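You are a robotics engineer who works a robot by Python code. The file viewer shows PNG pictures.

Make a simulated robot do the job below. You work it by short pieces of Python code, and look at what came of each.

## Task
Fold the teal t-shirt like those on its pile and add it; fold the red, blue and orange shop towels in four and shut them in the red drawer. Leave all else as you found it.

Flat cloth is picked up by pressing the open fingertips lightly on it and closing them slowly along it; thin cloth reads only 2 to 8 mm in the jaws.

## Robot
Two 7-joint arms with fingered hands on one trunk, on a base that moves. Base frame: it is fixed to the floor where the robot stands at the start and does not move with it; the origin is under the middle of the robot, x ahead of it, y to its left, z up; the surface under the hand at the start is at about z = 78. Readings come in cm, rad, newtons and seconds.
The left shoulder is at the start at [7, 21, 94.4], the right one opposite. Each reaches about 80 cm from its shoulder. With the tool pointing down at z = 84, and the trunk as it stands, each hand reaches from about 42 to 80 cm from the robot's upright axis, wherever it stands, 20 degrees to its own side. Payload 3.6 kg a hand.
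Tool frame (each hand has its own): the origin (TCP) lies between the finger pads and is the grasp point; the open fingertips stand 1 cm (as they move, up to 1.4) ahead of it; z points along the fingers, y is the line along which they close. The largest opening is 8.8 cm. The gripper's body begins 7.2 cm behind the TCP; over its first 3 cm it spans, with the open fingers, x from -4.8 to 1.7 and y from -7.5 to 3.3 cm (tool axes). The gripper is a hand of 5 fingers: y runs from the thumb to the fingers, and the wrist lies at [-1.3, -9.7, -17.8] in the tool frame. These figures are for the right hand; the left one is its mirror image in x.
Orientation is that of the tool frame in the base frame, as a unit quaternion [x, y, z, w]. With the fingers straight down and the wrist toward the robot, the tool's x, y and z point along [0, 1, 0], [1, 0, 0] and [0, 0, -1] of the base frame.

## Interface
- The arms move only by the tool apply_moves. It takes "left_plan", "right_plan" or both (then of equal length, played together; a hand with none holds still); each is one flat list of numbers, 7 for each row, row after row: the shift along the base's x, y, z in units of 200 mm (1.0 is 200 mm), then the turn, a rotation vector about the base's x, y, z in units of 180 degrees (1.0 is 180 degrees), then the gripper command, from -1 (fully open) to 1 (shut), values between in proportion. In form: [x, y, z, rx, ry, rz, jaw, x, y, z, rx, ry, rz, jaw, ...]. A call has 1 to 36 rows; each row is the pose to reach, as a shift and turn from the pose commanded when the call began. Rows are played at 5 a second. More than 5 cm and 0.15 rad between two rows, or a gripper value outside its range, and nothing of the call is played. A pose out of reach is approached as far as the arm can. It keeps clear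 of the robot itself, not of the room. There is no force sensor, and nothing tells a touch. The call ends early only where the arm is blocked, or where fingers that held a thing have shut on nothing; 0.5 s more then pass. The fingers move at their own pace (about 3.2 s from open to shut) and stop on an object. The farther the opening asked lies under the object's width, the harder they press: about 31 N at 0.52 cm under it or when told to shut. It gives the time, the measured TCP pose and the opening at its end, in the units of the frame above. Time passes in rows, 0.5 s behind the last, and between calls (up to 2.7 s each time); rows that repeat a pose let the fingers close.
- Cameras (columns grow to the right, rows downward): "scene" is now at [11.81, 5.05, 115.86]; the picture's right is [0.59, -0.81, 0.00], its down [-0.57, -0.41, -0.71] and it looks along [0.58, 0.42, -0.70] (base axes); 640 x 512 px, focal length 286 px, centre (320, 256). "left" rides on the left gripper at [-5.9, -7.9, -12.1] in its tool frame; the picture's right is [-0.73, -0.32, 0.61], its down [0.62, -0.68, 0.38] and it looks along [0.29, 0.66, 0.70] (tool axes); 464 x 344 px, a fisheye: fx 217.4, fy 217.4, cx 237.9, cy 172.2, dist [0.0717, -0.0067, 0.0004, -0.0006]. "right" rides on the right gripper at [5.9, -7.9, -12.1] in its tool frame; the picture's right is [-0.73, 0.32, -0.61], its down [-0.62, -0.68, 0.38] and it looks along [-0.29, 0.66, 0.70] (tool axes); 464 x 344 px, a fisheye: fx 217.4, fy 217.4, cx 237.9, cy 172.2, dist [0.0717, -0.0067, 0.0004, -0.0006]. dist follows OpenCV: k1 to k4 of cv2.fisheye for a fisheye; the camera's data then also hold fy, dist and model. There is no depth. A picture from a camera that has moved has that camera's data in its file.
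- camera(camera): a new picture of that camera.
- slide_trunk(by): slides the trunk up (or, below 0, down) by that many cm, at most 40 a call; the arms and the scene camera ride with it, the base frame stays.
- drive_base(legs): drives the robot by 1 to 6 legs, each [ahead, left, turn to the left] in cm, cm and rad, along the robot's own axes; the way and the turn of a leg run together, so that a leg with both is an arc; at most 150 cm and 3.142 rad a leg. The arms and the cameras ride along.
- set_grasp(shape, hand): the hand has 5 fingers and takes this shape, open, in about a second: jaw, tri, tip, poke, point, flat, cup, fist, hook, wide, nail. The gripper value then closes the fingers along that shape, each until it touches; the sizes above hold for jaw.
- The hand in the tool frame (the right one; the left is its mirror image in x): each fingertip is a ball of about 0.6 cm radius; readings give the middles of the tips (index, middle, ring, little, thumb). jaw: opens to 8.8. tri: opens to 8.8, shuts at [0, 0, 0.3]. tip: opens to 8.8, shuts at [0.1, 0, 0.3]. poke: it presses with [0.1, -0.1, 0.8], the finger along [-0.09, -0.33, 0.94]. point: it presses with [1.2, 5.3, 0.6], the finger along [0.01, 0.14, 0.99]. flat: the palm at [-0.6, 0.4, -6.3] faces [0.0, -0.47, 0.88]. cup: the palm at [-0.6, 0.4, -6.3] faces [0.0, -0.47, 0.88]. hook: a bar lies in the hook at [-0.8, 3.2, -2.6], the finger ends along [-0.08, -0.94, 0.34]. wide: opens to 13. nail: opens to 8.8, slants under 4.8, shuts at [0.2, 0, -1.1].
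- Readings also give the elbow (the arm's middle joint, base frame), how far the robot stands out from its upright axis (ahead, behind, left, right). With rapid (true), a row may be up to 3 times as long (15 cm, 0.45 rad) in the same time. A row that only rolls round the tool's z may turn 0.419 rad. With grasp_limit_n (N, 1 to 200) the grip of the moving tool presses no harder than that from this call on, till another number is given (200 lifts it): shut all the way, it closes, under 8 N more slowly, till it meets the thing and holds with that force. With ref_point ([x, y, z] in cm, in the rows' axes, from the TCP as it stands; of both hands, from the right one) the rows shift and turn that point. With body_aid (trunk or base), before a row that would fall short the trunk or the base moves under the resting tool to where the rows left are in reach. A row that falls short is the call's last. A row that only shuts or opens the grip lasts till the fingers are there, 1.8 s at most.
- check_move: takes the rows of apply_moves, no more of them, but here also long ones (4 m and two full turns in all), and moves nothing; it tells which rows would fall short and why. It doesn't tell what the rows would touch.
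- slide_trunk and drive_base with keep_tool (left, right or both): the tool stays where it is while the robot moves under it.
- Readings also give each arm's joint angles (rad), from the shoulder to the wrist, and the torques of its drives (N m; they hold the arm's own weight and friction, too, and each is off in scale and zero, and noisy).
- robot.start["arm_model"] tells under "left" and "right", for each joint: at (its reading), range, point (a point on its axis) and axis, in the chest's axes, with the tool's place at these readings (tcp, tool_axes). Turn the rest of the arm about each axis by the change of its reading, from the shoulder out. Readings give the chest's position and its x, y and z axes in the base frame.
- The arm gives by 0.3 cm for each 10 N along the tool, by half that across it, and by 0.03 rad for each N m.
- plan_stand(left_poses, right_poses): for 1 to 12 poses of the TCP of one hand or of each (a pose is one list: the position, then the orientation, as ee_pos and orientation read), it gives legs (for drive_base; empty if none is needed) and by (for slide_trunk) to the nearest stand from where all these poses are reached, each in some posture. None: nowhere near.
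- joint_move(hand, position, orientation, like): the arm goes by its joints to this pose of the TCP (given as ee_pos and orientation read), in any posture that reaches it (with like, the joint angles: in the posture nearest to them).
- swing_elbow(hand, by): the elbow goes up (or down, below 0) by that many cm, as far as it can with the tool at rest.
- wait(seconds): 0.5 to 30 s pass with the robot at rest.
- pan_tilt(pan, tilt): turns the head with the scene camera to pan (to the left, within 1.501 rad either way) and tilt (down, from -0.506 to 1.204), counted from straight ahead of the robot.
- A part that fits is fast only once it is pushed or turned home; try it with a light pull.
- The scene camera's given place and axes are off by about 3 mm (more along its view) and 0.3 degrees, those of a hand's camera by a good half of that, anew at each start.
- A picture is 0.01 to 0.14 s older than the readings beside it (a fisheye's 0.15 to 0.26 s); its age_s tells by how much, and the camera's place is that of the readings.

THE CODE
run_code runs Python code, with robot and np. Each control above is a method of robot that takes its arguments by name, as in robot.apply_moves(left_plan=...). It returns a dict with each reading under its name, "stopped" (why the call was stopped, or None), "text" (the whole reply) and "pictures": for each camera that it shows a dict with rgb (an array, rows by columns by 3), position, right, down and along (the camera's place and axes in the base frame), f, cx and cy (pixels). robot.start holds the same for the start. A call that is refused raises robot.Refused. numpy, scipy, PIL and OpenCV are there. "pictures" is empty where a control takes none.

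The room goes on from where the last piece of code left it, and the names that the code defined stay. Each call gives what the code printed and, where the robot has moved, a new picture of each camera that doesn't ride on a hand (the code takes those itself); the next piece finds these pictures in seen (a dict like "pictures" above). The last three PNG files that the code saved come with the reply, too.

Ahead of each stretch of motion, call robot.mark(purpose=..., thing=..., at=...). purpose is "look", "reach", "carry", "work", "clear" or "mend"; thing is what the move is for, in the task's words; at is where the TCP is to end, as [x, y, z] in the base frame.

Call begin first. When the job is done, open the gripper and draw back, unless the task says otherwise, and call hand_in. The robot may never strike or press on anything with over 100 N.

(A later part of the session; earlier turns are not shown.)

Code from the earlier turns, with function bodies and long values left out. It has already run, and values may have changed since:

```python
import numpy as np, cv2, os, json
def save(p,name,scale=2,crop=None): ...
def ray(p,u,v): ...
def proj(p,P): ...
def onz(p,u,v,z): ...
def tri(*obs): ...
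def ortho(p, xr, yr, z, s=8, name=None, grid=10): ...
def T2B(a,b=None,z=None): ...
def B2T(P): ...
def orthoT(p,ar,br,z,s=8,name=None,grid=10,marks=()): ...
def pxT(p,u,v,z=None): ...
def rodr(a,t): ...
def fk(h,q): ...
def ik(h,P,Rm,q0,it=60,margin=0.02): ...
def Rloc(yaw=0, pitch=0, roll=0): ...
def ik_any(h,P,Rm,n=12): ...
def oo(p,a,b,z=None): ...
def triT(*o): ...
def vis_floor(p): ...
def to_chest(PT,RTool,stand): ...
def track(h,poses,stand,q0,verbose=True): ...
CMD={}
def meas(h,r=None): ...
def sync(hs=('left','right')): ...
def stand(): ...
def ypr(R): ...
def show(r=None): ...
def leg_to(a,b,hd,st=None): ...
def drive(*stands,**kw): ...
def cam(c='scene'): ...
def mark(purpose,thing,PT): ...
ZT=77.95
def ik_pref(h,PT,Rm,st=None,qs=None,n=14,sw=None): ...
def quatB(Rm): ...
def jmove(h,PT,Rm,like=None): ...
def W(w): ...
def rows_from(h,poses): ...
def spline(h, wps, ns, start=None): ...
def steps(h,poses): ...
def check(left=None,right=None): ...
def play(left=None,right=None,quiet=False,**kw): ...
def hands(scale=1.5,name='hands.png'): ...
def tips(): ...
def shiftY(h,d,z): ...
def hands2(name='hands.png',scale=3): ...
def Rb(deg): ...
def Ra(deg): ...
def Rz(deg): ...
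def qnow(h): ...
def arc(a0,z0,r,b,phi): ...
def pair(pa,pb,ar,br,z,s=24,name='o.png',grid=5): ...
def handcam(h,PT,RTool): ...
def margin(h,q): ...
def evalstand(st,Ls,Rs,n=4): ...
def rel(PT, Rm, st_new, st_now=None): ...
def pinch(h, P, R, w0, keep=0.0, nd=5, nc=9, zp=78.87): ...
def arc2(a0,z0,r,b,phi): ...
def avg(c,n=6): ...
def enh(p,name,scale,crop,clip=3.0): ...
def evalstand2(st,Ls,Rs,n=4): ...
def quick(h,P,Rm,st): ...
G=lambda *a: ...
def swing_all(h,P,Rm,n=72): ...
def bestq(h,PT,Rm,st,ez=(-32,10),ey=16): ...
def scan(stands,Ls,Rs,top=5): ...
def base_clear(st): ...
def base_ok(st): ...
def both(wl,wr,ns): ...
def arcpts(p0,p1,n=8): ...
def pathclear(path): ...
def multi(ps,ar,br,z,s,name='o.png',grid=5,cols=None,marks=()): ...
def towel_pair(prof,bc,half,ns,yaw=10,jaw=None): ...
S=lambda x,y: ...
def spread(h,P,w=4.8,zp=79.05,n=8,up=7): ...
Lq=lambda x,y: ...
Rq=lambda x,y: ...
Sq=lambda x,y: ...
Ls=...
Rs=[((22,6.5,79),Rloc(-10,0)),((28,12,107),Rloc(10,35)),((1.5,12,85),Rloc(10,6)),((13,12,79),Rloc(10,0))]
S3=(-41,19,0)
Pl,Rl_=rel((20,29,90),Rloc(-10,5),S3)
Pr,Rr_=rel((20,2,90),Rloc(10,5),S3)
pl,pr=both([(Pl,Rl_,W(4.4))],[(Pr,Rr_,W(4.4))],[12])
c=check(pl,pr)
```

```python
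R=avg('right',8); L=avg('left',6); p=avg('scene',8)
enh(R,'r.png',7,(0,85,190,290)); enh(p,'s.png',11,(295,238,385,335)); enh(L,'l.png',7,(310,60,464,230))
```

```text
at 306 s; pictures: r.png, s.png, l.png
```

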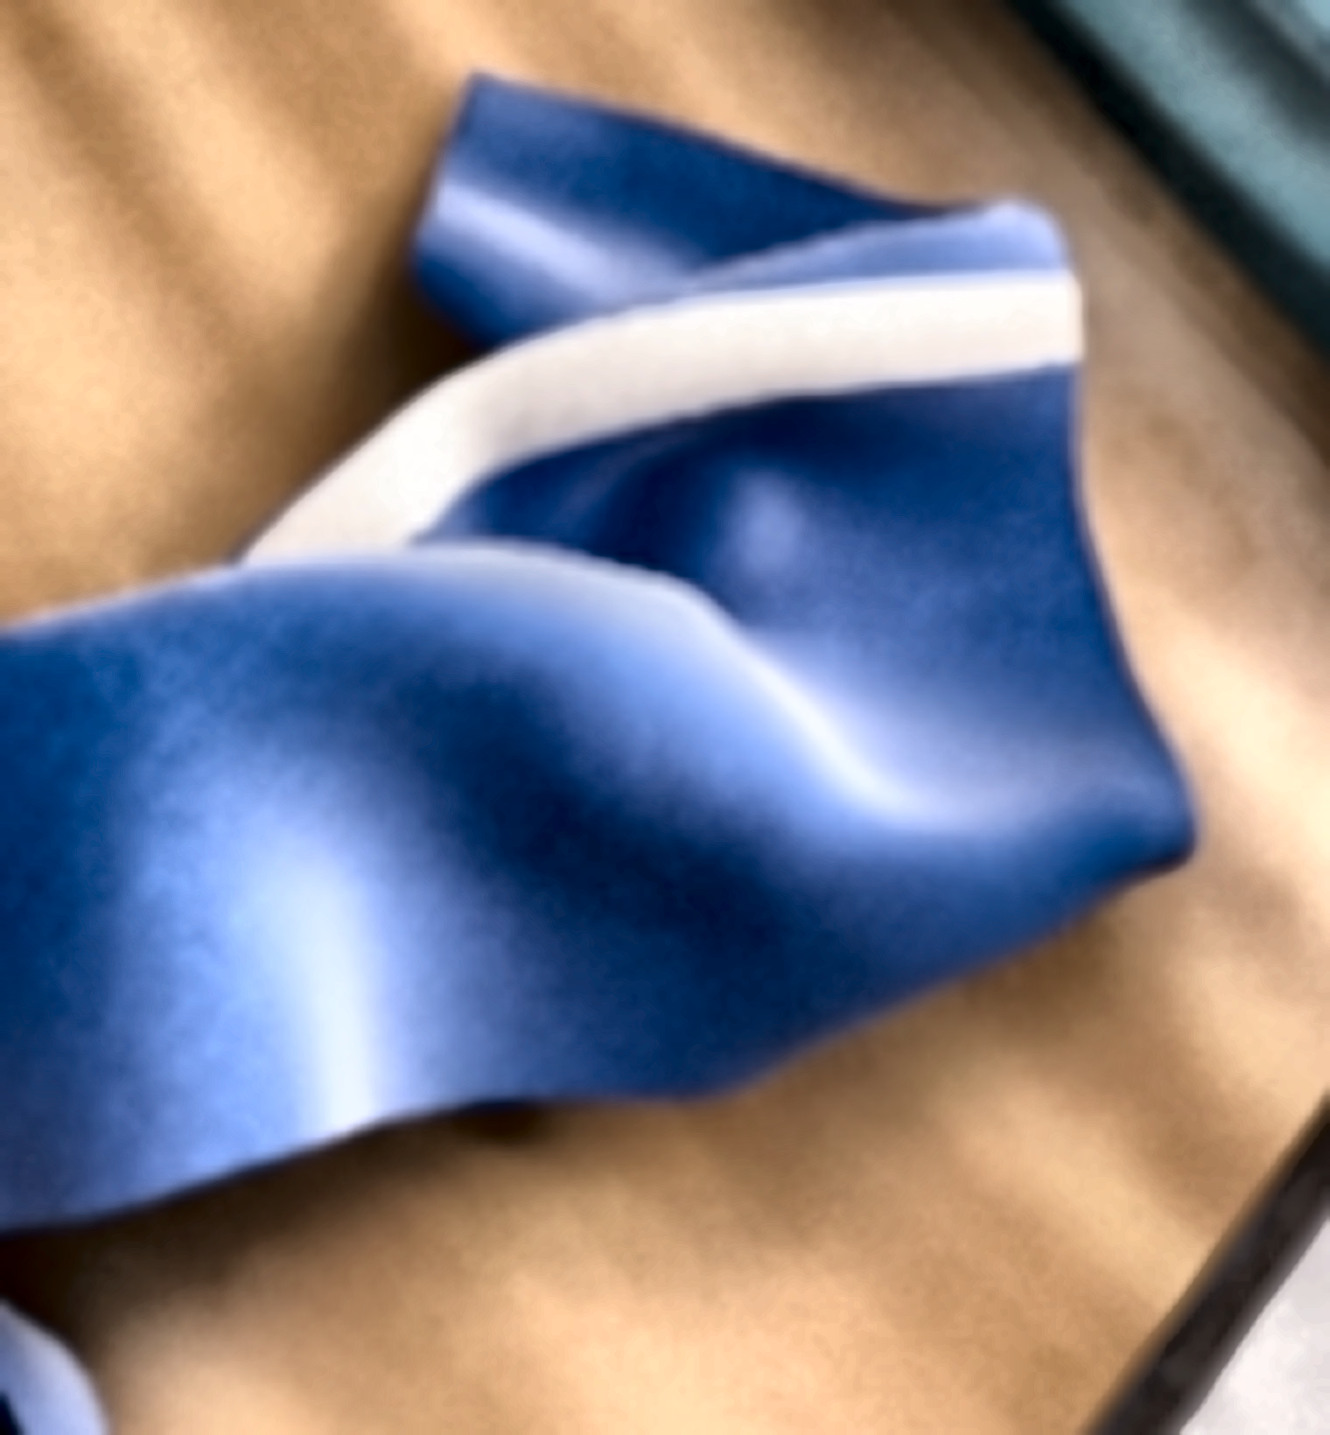

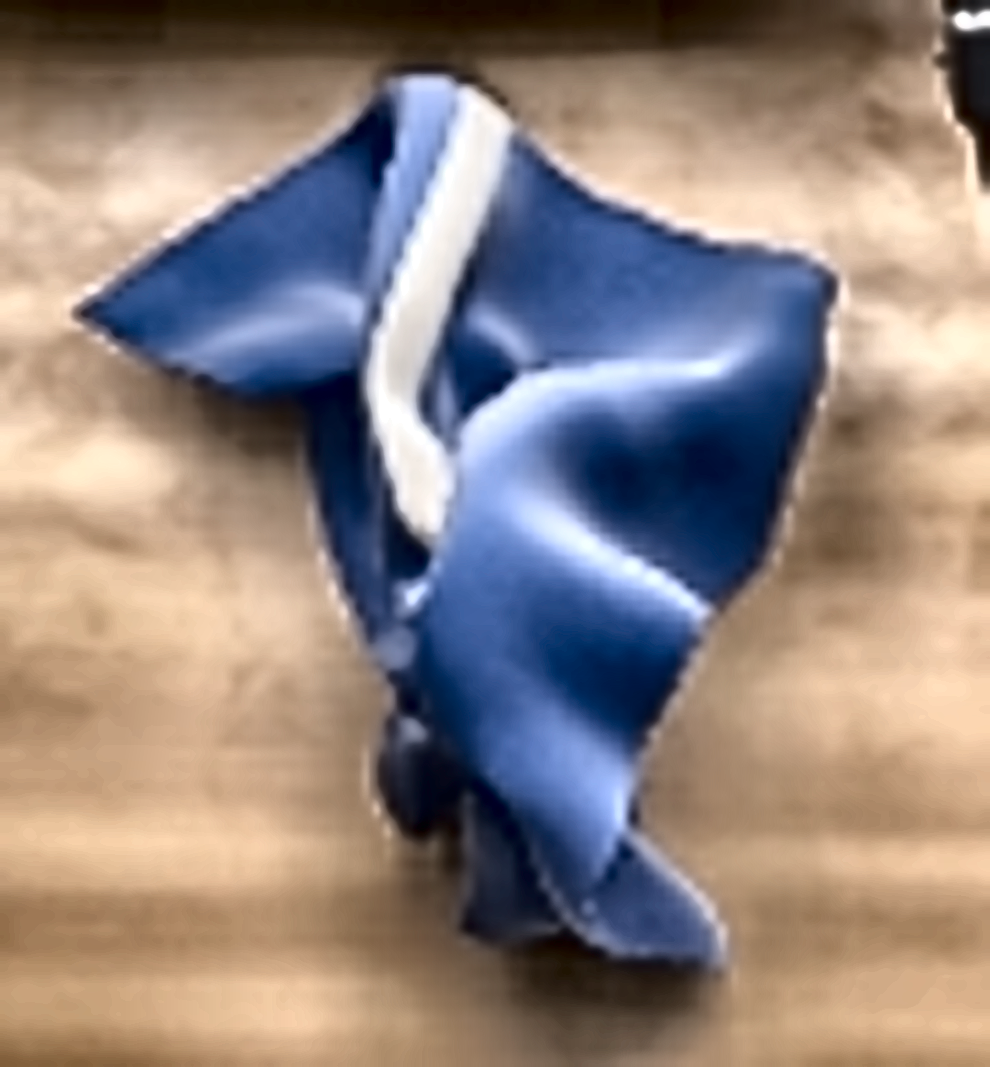

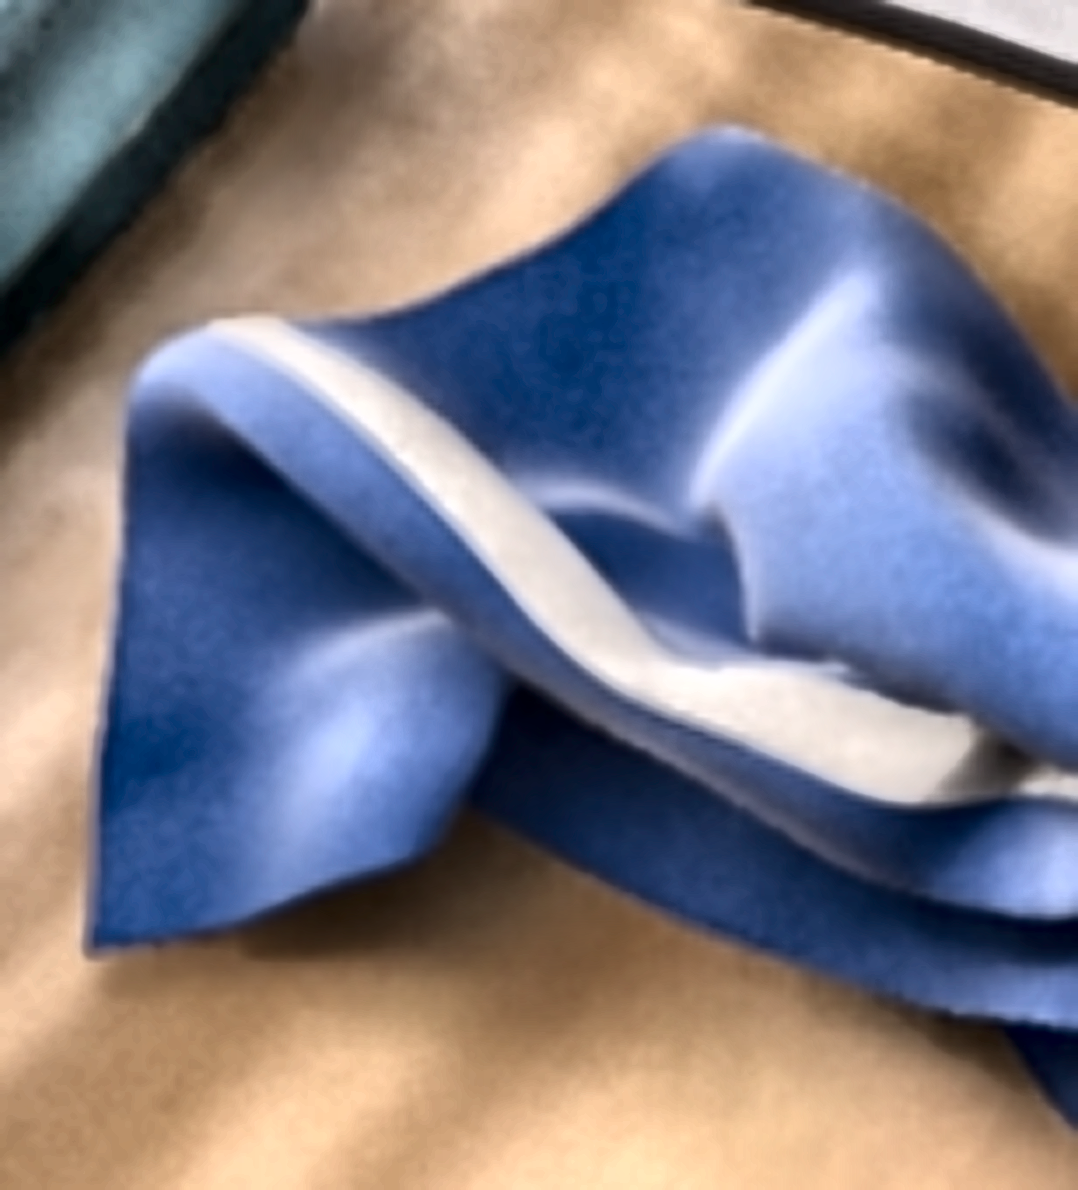

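```python
RL=Rloc(-35,0); RR=Rloc(35,0); zp=78.9
wl=[((22.4,22.6,83.5),RL,W(1.3)),((22.4,22.1,zp),None,None),(None,None,None),((23.6,28.5,zp),None,None),((27,39.5,zp),None,None),((26,40.5,86),Rloc(-15,0),W(4.4))]
wr=[((24,10,83.5),RR,W(1.3)),((24,10.3,zp),None,None),(None,None,None),((24.2,11.5,zp),None,None),((27.5,22,zp),None,None),((26,15,86),Rloc(15,0),W(4.4))]
pl,pr=both(wl,wr,[7,4,1,5,8,6])
# rise before moving sideways
for pl_,P0 in ((pl,wl[4][0]),(pr,wr[4][0])):
    for k,i in enumerate(range(len(pl_)-6,len(pl_))):
        P,Rm,j=pl_[i]; P=P.copy(); P[2]=max(P[2],[80.5,83,84.8,85.6,86,86][k]); pl_[i]=(P,Rm,j)
c=check(pl,pr)
if 'every row is in reach' in c['text']:
    mark('reach','blue towel',(22.4,22.1,zp)); play(pl[:11],pr[:11],quiet=True)
    mark('work','blue towel',(27,39.5,zp)); play(pl[11:],pr[11:])
    p=avg('scene',4); L=avg('left',4); R=avg('right',4)
    multi([p,L,R],(0,38),(6,48),ZT+0.3,15,'m.png',cols=2); hands()
```

```text
right hand would fall short: row 23, 24, 25, 26 (row 23: the arm is stretched; short by 0.9 cm and 0.0 rad; another posture of the arm reaches the last pose; with body_aid the robot looks for a place from which the rows are in reach)
left fingertips at the last pose, as now bent (base frame): [[72.0, 62.4, 85.7], [72.0, 63.8, 85.7], [72.1, 65.2, 86.0], [72.3, 66.5, 87.1], [66.3, 63.1, 85.7]]
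right fingertips at the last pose, as now bent (base frame): [[77.1, 39.9, 85.7], [77.7, 38.7, 85.7], [78.4, 37.5, 86.0], [79.1, 36.5, 87.0], [72.2, 36.8, 85.8]]
at 306 s; pictures: scene
```

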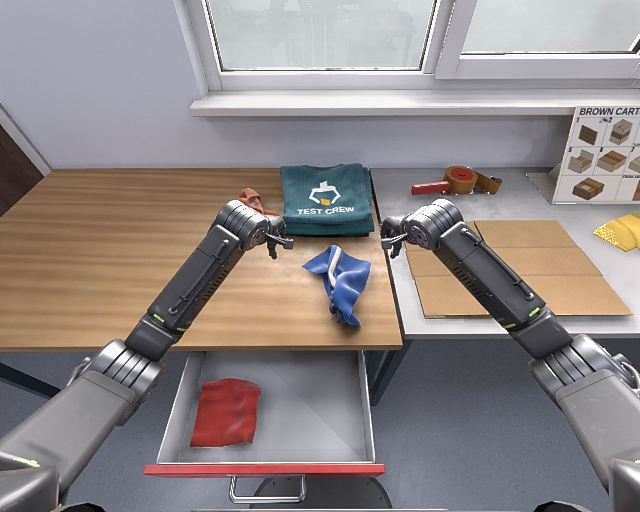

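```python
wl=[((22.4,22.6,83.5),RL,W(1.3)),((22.4,22.1,zp),None,None),(None,None,None),((23.3,28.5,zp),None,None),((25,38.5,zp),Rloc(-30,0),None),((23.5,39.5,86),Rloc(-15,0),W(4.4))]
wr=[((24,10,83.5),RR,W(1.3)),((24,10.3,zp),None,None),(None,None,None),((24.1,11.5,zp),None,None),((25,21,zp),Rloc(30,0),None),((23.5,14,86),Rloc(15,0),W(4.4))]
pl,pr=both(wl,wr,[7,4,1,5,8,6])
for pl_ in (pl,pr):
    for k,i in enumerate(range(len(pl_)-6,len(pl_))):
        P,Rm,j=pl_[i]; P=P.copy(); P[2]=max(P[2],[81,83.5,85,85.6,86,86][k]); pl_[i]=(P,Rm,j)
c=check(pl,pr)
if 'every row is in reach' in c['text']:
    mark('reach','blue towel',(22.4,22.1,zp)); play(pl[:11],pr[:11],quiet=True)
    mark('work','blue towel',(25,38.5,zp)); play(pl[11:],pr[11:])
    p=avg('scene',4); L=avg('left',4); R=avg('right',4)
    multi([p,L,R],(0,38),(6,48),ZT+0.3,15,'m.png',cols=2); hands()
```

```text
every row is in reach
left fingertips at the last pose, as now bent (base frame): [[69.8, 60.9, 85.7], [69.8, 62.3, 85.7], [69.9, 63.7, 86.0], [70.1, 65.0, 87.1], [64.1, 61.6, 85.7]]
right fingertips at the last pose, as now bent (base frame): [[74.8, 38.4, 85.7], [75.5, 37.2, 85.7], [76.2, 36.0, 86.0], [76.9, 34.9, 87.0], [70.0, 35.3, 85.8]]
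t 314.2 stopped None stand [-40.9  19.2  -0.3 120. ]
  left [23.46 39.41 86.06] [-15.2   0.1   0.1] w 4.27 q [ 0.72  0.47 -0.59  1.33  0.63 -1.12  0.14] elb [-13.  52. 100.]
  right [23.56 13.93 86.01] [14.7 -0.1 -0.1] w 4.3 q [ 0.89  0.24 -0.92  1.23  0.5  -1.12  0.5 ] elb [ -9.  -7. 102.]
at 314 s; pictures: scene, m.png, hands.png
```

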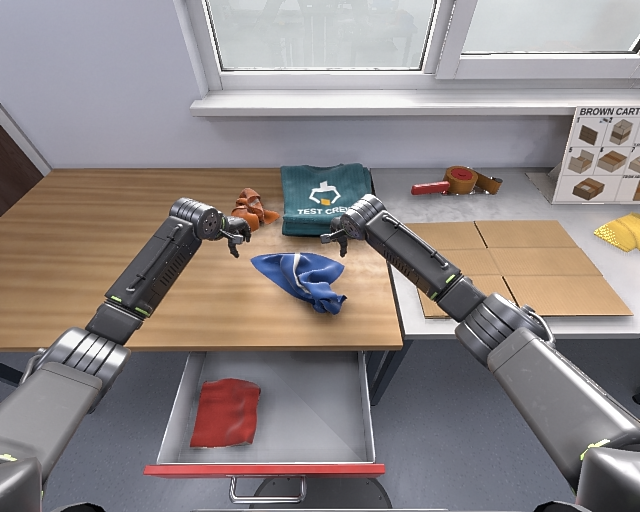

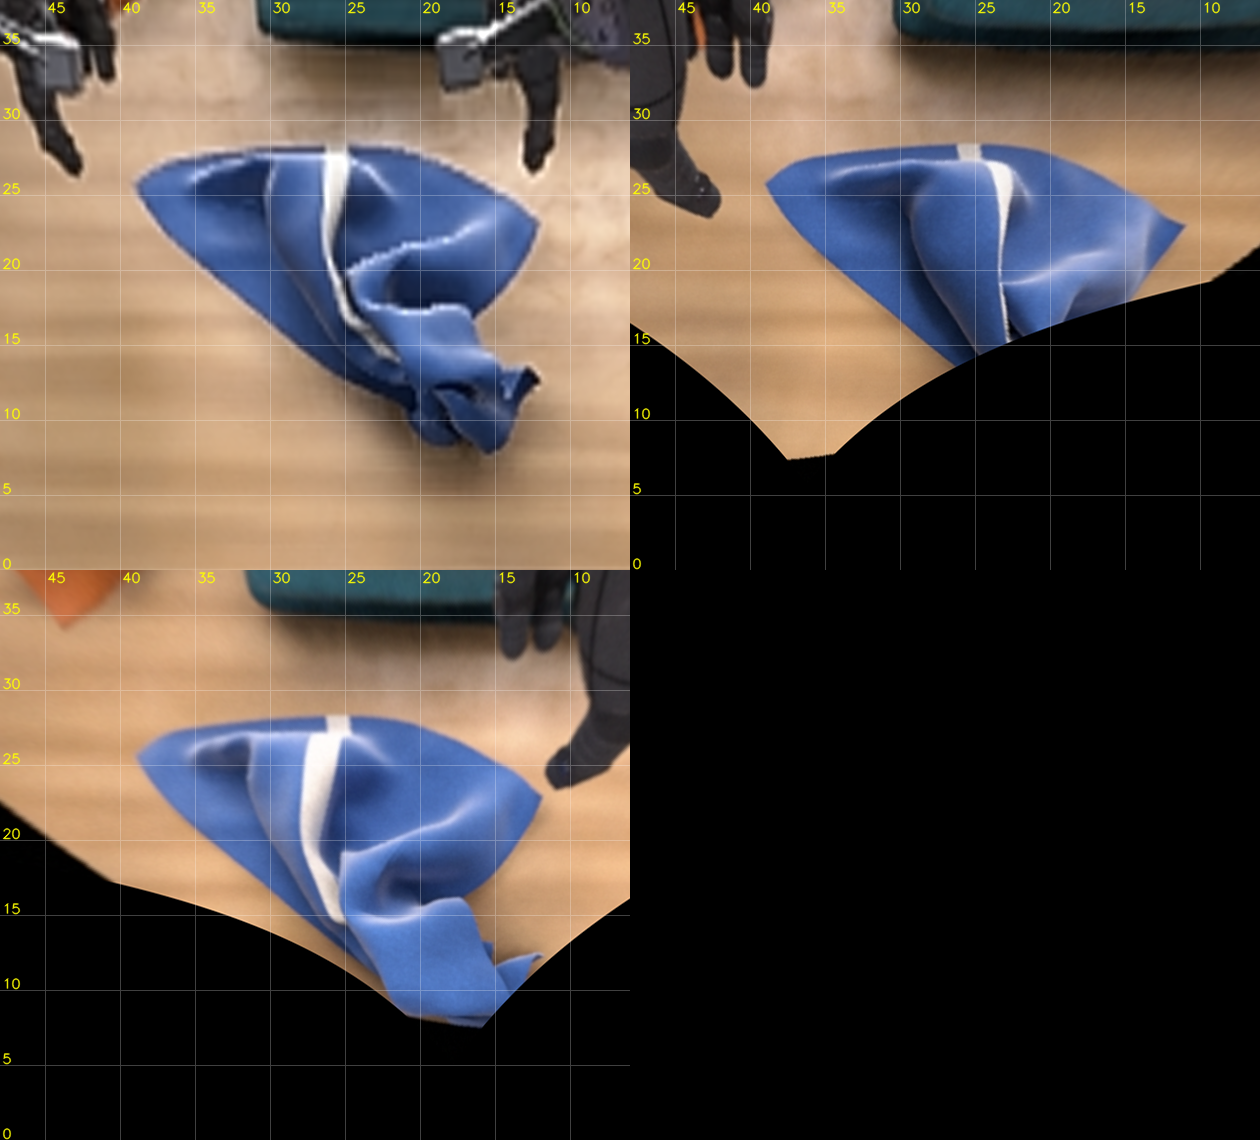

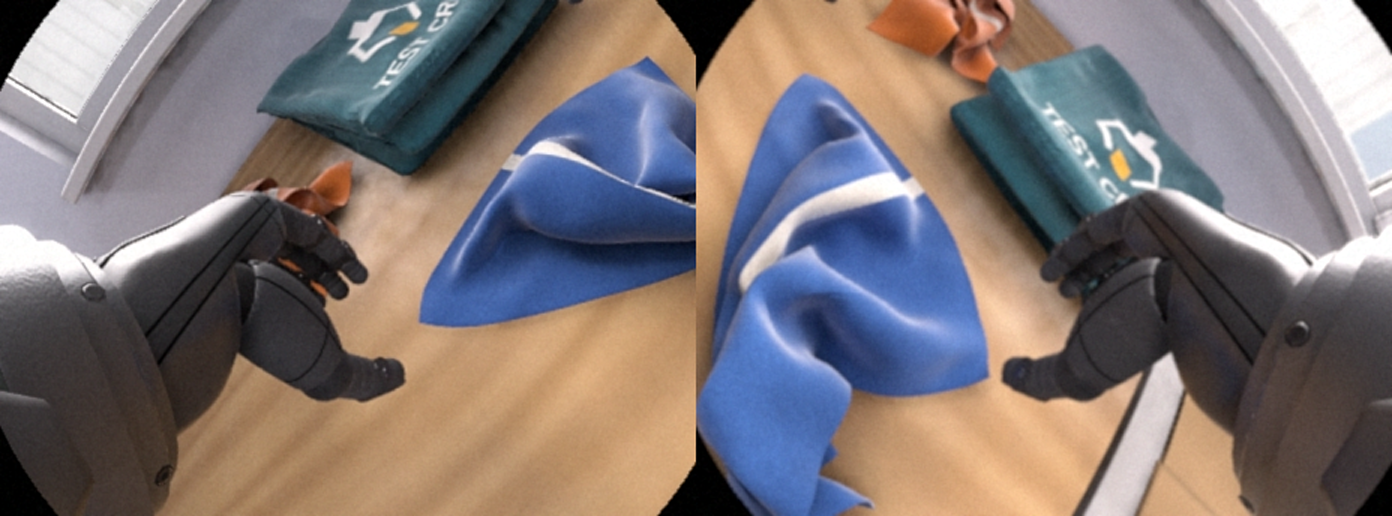

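```python
RA=Rloc(33,0); PA=np.array([23.45,35.2])
pl=spline('left',[((23.45,35.6,82.5),RA,W(4.4))],[8])
s=CMD['left']; CMD['left']=pl[-1]; pl+=pinch('left',PA,RA,4.4,keep=0,nd=2,nc=8,zp=78.78); CMD['left']=s
n0=len(pl)
pl+=spline('left',[((24,36.0,81.5),Rloc(15,0),1),((24.3,36.5,83),Rloc(-5,0),1)],[3,3],start=pl[-1])
c=check(pl)
if 'every row is in reach' in c['text']:
    mark('reach','blue towel',(*PA,78.8)); play(pl[:n0],grasp_limit_n=12)
    play(pl[n0:]); tips()
    p=avg('scene',4); L=avg('left',4); R=avg('right',4)
    multi([p,L,R],(4,34),(6,44),ZT+0.5,17,'m.png',cols=2); hands()
```

```text
every row is in reach
left fingertips at the last pose, as now bent (base frame): [[71.2, 58.6, 82.7], [71.1, 60.0, 82.7], [70.9, 61.4, 83.0], [70.9, 62.6, 84.0], [65.6, 58.4, 82.7]]
t 321.2 stopped None stand [-40.9  19.2  -0.3 120. ]
  left [23.45 35.06 79.03] [33.   0.1  0. ] w 0.85 q [ 0.69  0.13 -0.61  1.08 -0.1  -1.3   1.09] elb [-12.  42.  98.]
  right [23.45 13.9  86.02] [14.7 -0.   0. ] w 4.3 q [ 0.89  0.24 -0.92  1.24  0.5  -1.12  0.5 ] elb [ -9.  -7. 102.]
t 322.9 stopped None stand [-40.9  19.2  -0.3 119.9]
  left [24.27 36.41 83.02] [-4.9  0.2  0.2] w 0.68 q [ 0.72  0.36 -0.64  1.26  0.41 -1.1   0.39] elb [-13.  49.  99.]
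  right [23.48 13.94 86.01] [14.7 -0.1 -0.1] w 4.3 q [ 0.89  0.24 -0.92  1.24  0.5  -1.13  0.5 ] elb [ -9.  -7. 102.]
   left [[-0.55, 0.91, 0.28], [0.99, 0.79, 0.28], [2.38, 0.37, -0.03], [3.49, 0.52, -0.96], [-0.15, -0.4, 0.03]] [13.99, 2.27, 3.15, 3.84, -0.03, 0.55, 0.02]
   right [[0.48, 2.83, 0.36], [-0.94, 2.77, 0.33], [-2.24, 2.78, -0.07], [-3.53, 3.07, -0.97], [0.02, -2.81, 0.22]] [14.22, -0.76, 2.78, 3.7, -0.32, 0.25, -0.13]
at 323 s; pictures: scene, m.png, hands.png
```

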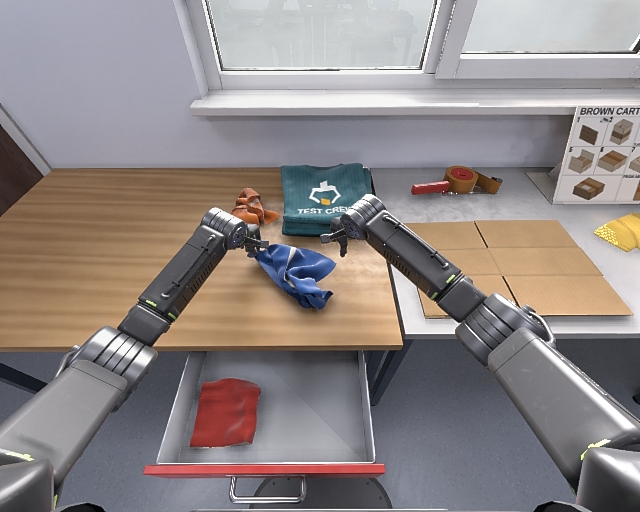

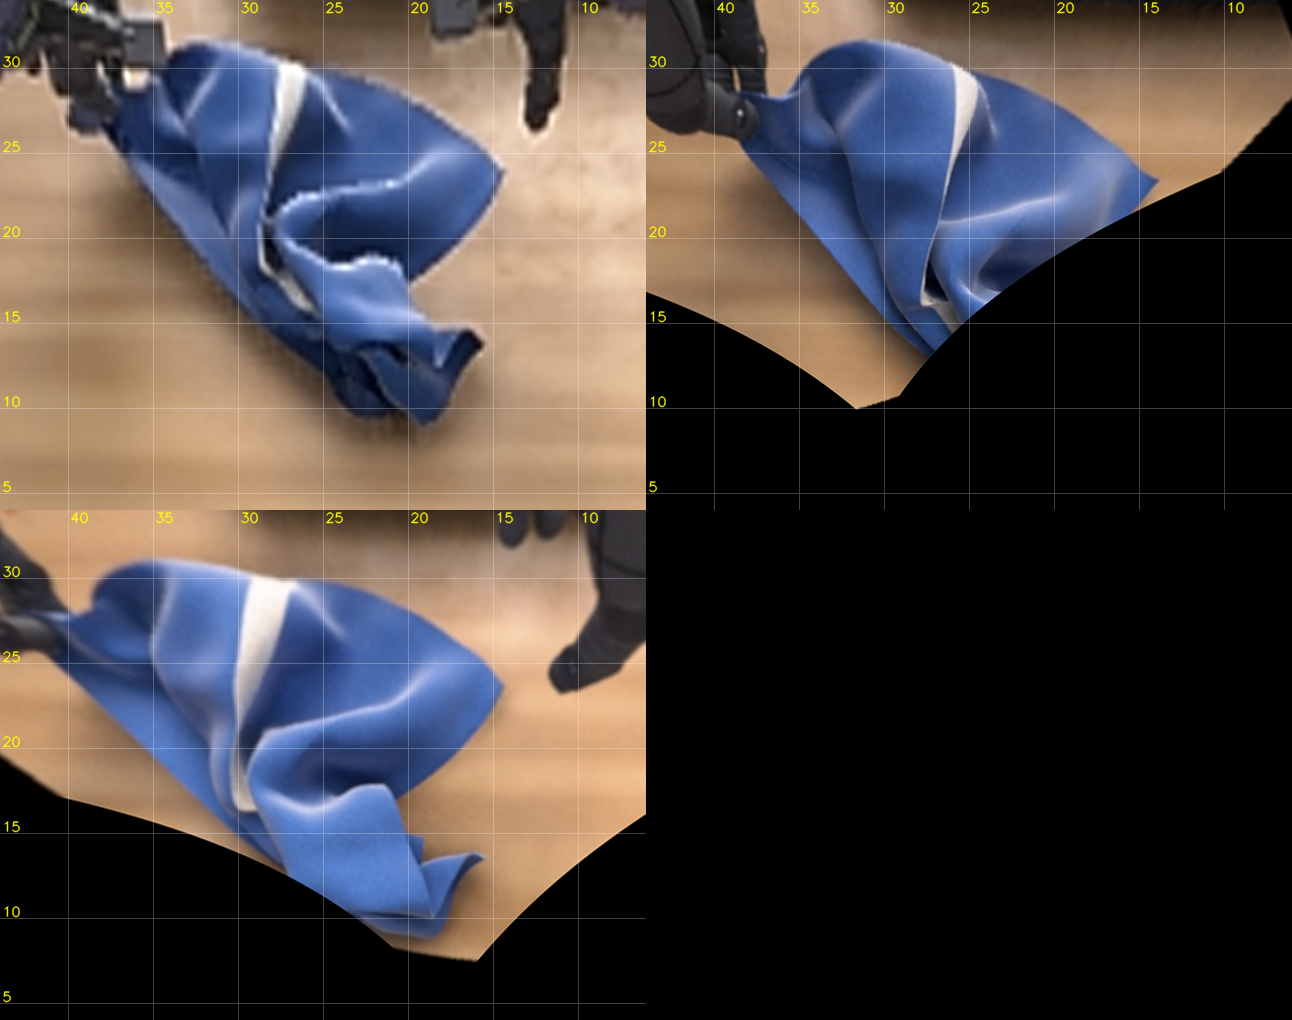

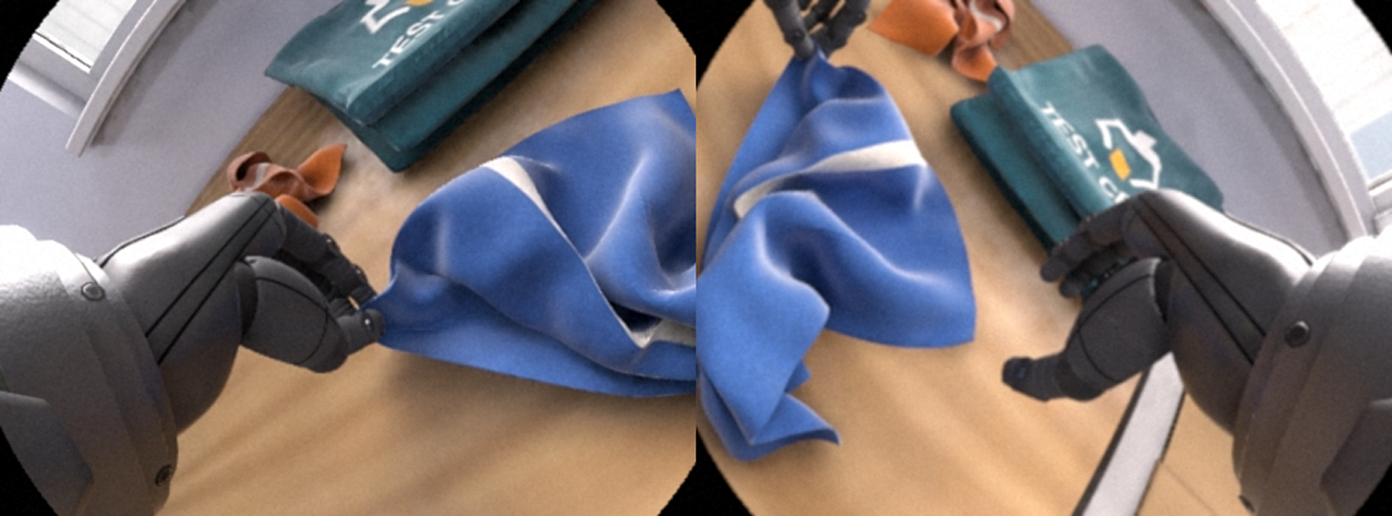

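```python
RB=Rloc(-30,0)
pl,pr=both([(None,Rloc(-27,0),1)],[((21.6,18.2,83),RB,W(4.4))],[8])
c=check(pl,pr)
if 'every row is in reach' in c['text']:
    mark('reach','blue towel',(21.6,18.4,78.8)); play(pl,pr)
    p=avg('scene',4); L=avg('left',4); R=avg('right',4)
    multi([p,L,R],(12,32),(8,32),ZT+0.7,26,'m.png',cols=2); hands()
```

```text
every row is in reach
left fingertips at the last pose, as now bent (base frame): [[69.2, 58.1, 82.7], [69.4, 59.4, 82.7], [69.4, 60.9, 83.0], [69.7, 62.0, 84.0], [68.0, 58.7, 83.0]]
right fingertips at the last pose, as now bent (base frame): [[72.6, 40.0, 82.7], [72.2, 38.6, 82.7], [71.8, 37.3, 83.0], [71.6, 36.0, 84.0], [67.1, 41.2, 82.8]]
t 325.1 stopped None stand [-40.9  19.2  -0.3 119.9]
  left [24.32 36.47 83.  ] [-26.9   0.1  -0.2] w 0.68 q [ 0.77  0.4  -0.65  1.15  0.79 -1.01 -0.13] elb [-12.  50. 101.]
  right [21.63 18.18 82.95] [-30.1   0.1   0.1] w 4.3 q [ 1.06  0.02 -1.34  0.99  0.38 -1.42  1.56] elb [ -7.   0. 106.]
at 325 s; pictures: scene, m.png, hands.png
```

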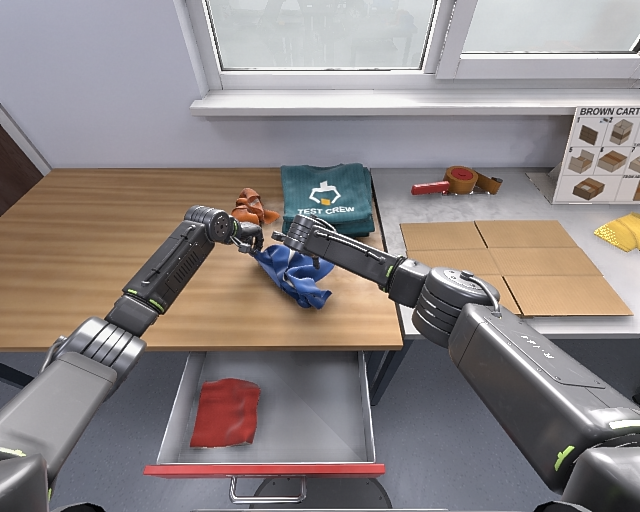

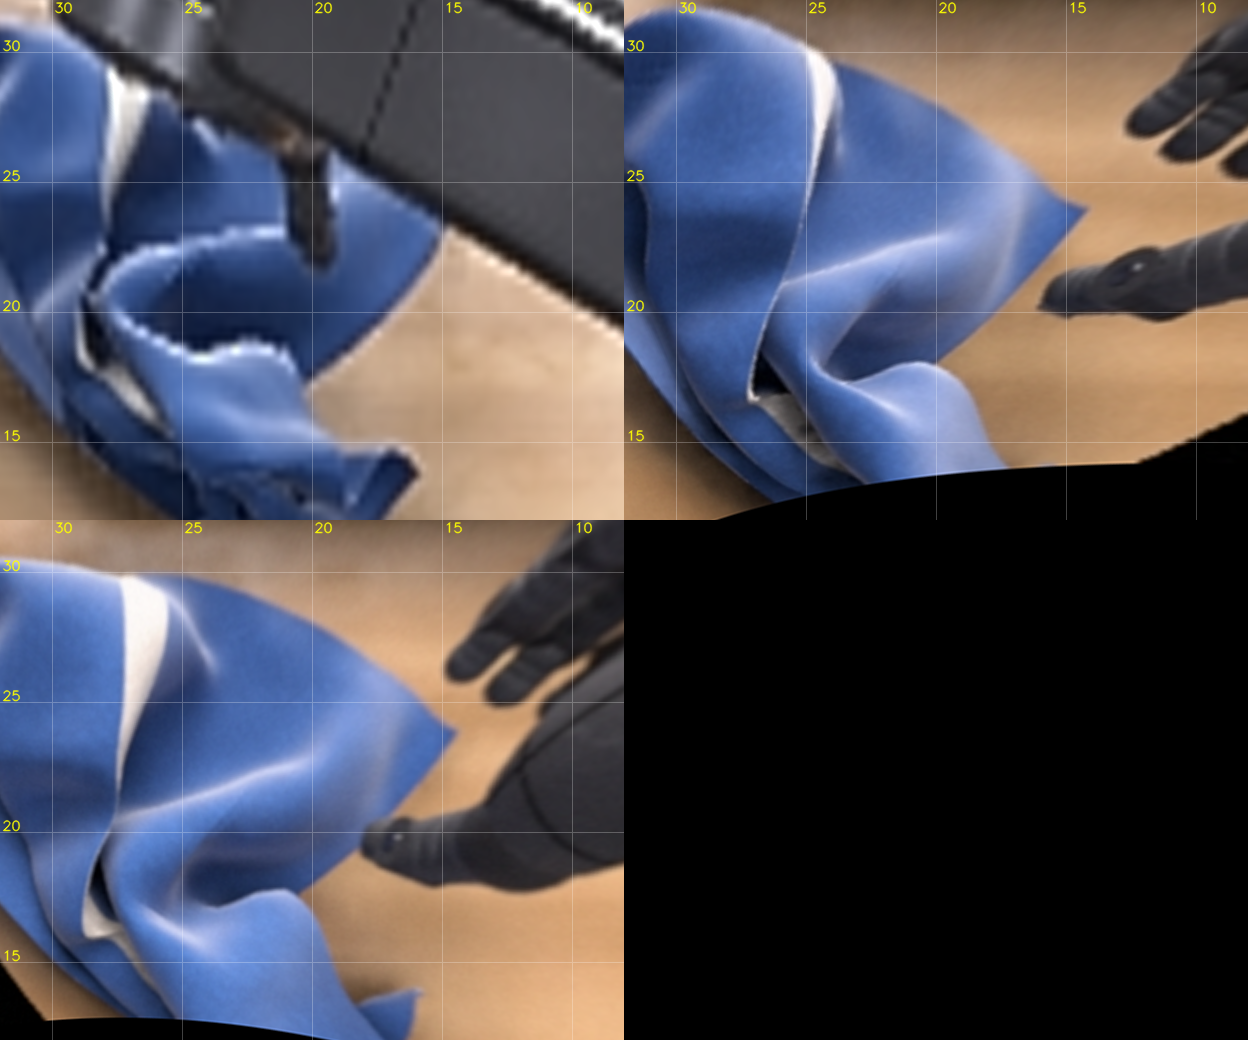

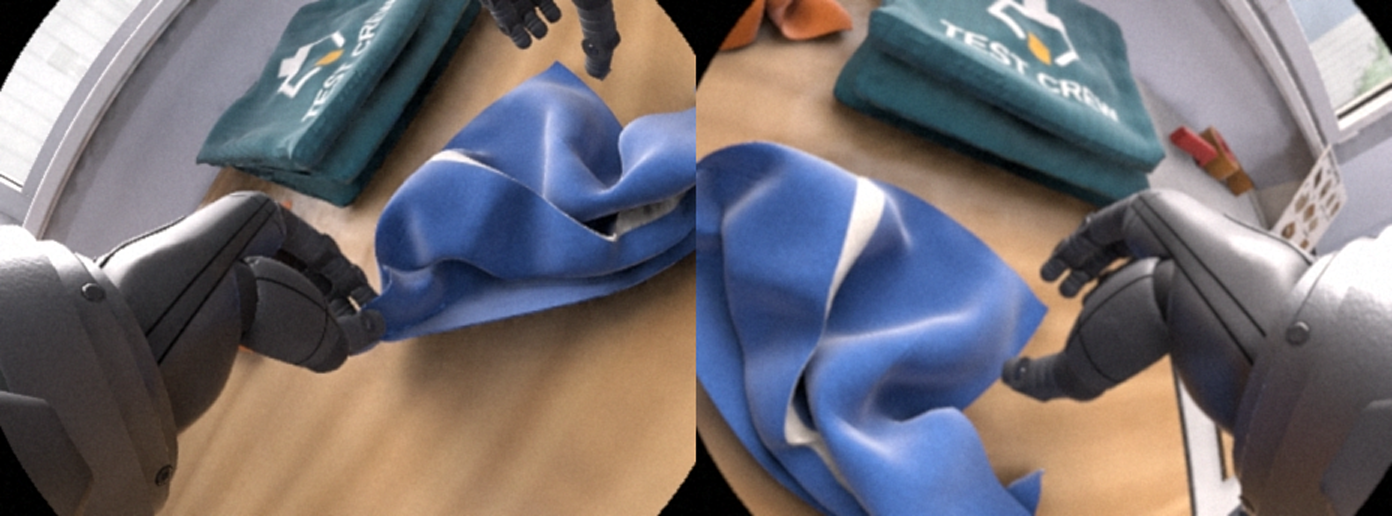

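```python
pr=pinch('right',(21.7,18.6),RB,4.4,keep=0,nd=2,nc=8,zp=78.78)
c=check(None,pr)
if 'every row is in reach' in c['text']:
    mark('reach','blue towel',(21.7,18.6,78.8)); r=play(None,pr,grasp_limit_n=12); tips()
    if r['right_grip_width']>0.45:
        pl,pr=both([((24,37.5,86),Rloc(-15,5),1),((25,38.6,96),Rloc(-6,22),1),((28,38.6,107),Rloc(-6,35),1)],[((23,15.5,85),Rloc(-8,5),1),((25,13.6,96),Rloc(6,22),1),((28,13.4,107),Rloc(6,35),1)],[5,6,6])
        c=check(pl,pr)
        if 'every row is in reach' in c['text']:
            mark('work','blue towel',pr[-1][0]); play(pl,pr); tips()
    p=avg('scene',3); enh(p,'s.png',5,(200,130,420,330)); hands()
```

```text
every row is in reach
right fingertips at the last pose, as now bent (base frame): [[72.7, 40.4, 78.5], [72.2, 39.0, 78.5], [71.8, 37.7, 78.8], [71.6, 36.4, 79.8], [67.2, 41.6, 78.6]]
t 330.5 stopped None stand [-40.9  19.2  -0.3 120. ]
  left [24.29 36.44 83.04] [-26.7   0.1  -0.2] w 0.68 q [ 0.77  0.4  -0.65  1.15  0.79 -1.   -0.13] elb [-12.  50. 101.]
  right [21.8  18.63 78.97] [-30.    0.1   0.2] w 0.86 q [ 1.06 -0.05 -1.47  0.81  0.44 -1.27  1.61] elb [ -7.   2. 106.]
   left [[-0.55, 0.91, 0.28], [0.99, 0.79, 0.28], [2.38, 0.37, -0.03], [3.49, 0.52, -0.96], [-0.15, -0.4, 0.03]] [14.17, 2.08, 3.28, 3.62, 0.13, 0.51, 0.04]
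   right [[0.5, 0.99, 0.41], [-0.98, 0.75, 0.17], [-2.32, 0.66, -0.02], [-3.59, 0.84, -1.07], [0.17, -0.25, -0.05]] [11.56, -2.25, 1.26, 1.14, 0.06, -0.24, -0.18]
every row is in reach
left fingertips at the last pose, as now bent (base frame): [[72.5, 61.2, 107.3], [72.3, 62.6, 107.2], [71.6, 63.9, 107.3], [71.0, 65.1, 108.1], [71.3, 61.4, 106.8]]
right fingertips at the last pose, as now bent (base frame): [[77.9, 37.8, 107.3], [78.1, 36.5, 107.3], [78.3, 35.0, 107.3], [78.4, 33.7, 108.3], [76.8, 37.2, 107.0]]
t 334.6 stopped None stand [-40.9  19.2  -0.3 120. ]
  left [ 27.98  38.52 107.03] [-6.  35.1 -0.3] w 0.68 q [ 0.76  0.49 -0.45  1.7   0.3  -1.    0.45] elb [-13.  53. 102.]
  right [ 28.    13.35 106.99] [ 5.9 34.9  0.1] w 0.82 q [ 1.37  0.5  -1.41  1.62  0.23 -1.05  1.3 ] elb [ -6. -14. 115.]
   left [[-0.55, 0.91, 0.28], [0.99, 0.79, 0.28], [2.38, 0.37, -0.03], [3.49, 0.52, -0.96], [-0.23, -0.32, -0.04]] [12.7, 3.19, 3.95, 3.49, -0.43, 0.7, 0.07]
   right [[0.4, 1.0, 0.37], [-0.98, 0.75, 0.17], [-2.28, 0.53, -0.02], [-3.57, 0.71, -0.95], [0.02, -0.19, -0.18]] [14.34, 0.11, 5.02, 0.28, -0.78, -0.06, -0.18]
at 337 s; pictures: scene, s.png, hands.png
```

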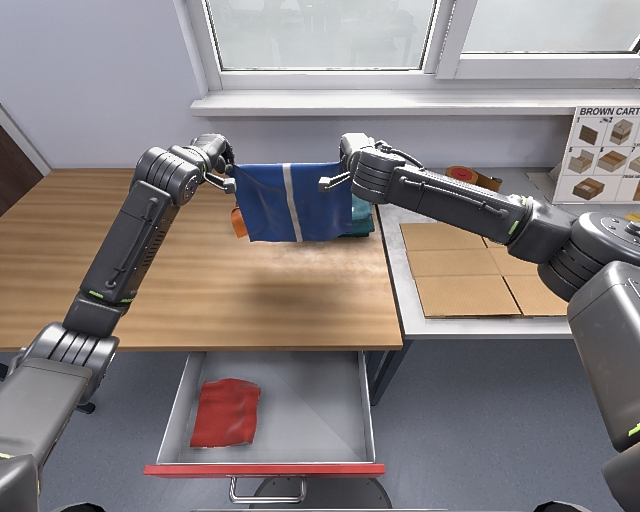

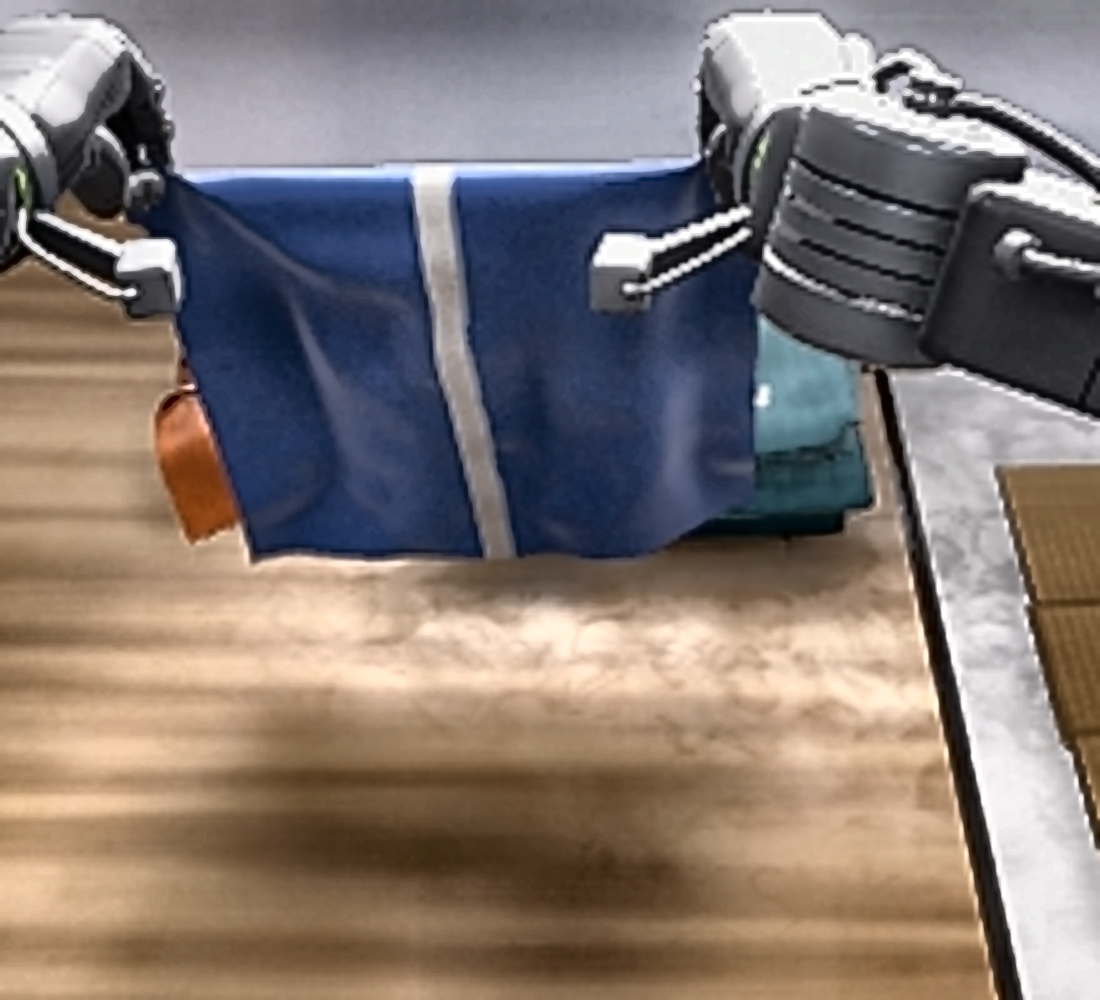

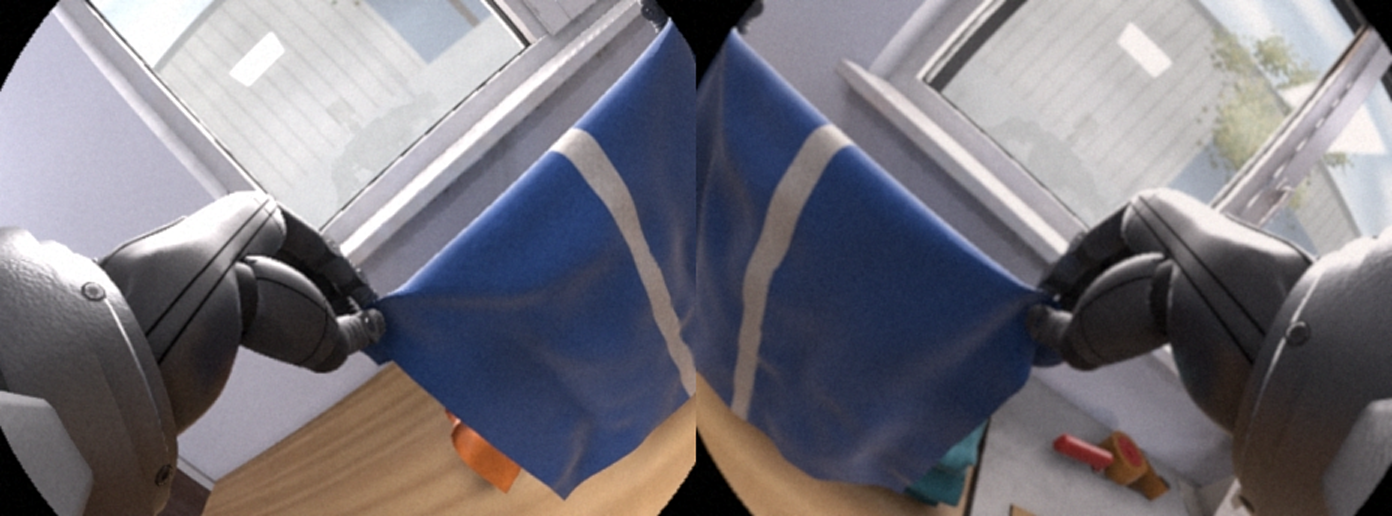

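```python
L=cam('left'); print('bottom left',triT((p,200+252/5,130+560/5),(L,567/1.5,498/1.5)))
prof=[(25,103,34),(18,99,30),(10,95,22),(4,90.5,14),(3,85.2,6)]
pl,pr=towel_pair(prof,26,12.4,[4,4,4,4,4],yaw=6)
c=check(pl,pr)
if 'every row is in reach' in c['text']:
    mark('work','blue towel',pr[-1][0]); play(pl,pr); tips()
    p=avg('scene',4); L=avg('left',3); R=avg('right',3)
    multi([p,L,R],(-4,28),(4,48),ZT+0.2,14,'m.png',cols=2); hands()
```

```text
bottom left (array([27.3, 38. , 83.7]), [0.4, 0.9])
every row is in reach
left fingertips at the last pose, as now bent (base frame): [[48.2, 55.5, 85.0], [47.9, 56.9, 85.0], [47.3, 58.2, 85.3], [47.2, 59.4, 86.3], [46.9, 55.7, 85.2]]
right fingertips at the last pose, as now bent (base frame): [[53.5, 32.4, 85.0], [53.8, 31.1, 85.1], [53.9, 29.7, 85.2], [54.4, 28.5, 86.3], [52.6, 31.8, 85.3]]
t 341.5 stopped None stand [-40.9  19.2  -0.3 119.8]
  left [ 2.92 38.3  85.24] [-5.8  6.  -0. ] w 0.5 q [ 0.03  0.71 -0.44  2.26  0.22 -1.26  0.67] elb [-30.  59.  96.]
  right [ 2.98 13.59 85.21] [ 5.8  5.8 -0.2] w 0.82 q [ 1.49  0.49 -2.14  2.14  0.37 -1.31  1.96] elb [ -6. -14. 116.]
   left [[-0.55, 0.91, 0.28], [0.87, 0.58, 0.16], [2.32, 0.3, -0.04], [3.49, 0.52, -0.96], [-0.23, -0.32, -0.04]] [5.32, 4.59, 2.94, 3.69, -0.29, 0.48, 0.06]
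   right [[0.4, 1.0, 0.37], [-0.98, 0.75, 0.17], [-2.28, 0.53, -0.02], [-3.57, 0.71, -0.95], [0.02, -0.19, -0.18]] [11.71, 0.31, 3.66, 1.56, -0.49, -0.46, -0.13]
at 342 s; pictures: scene, m.png, hands.png
```

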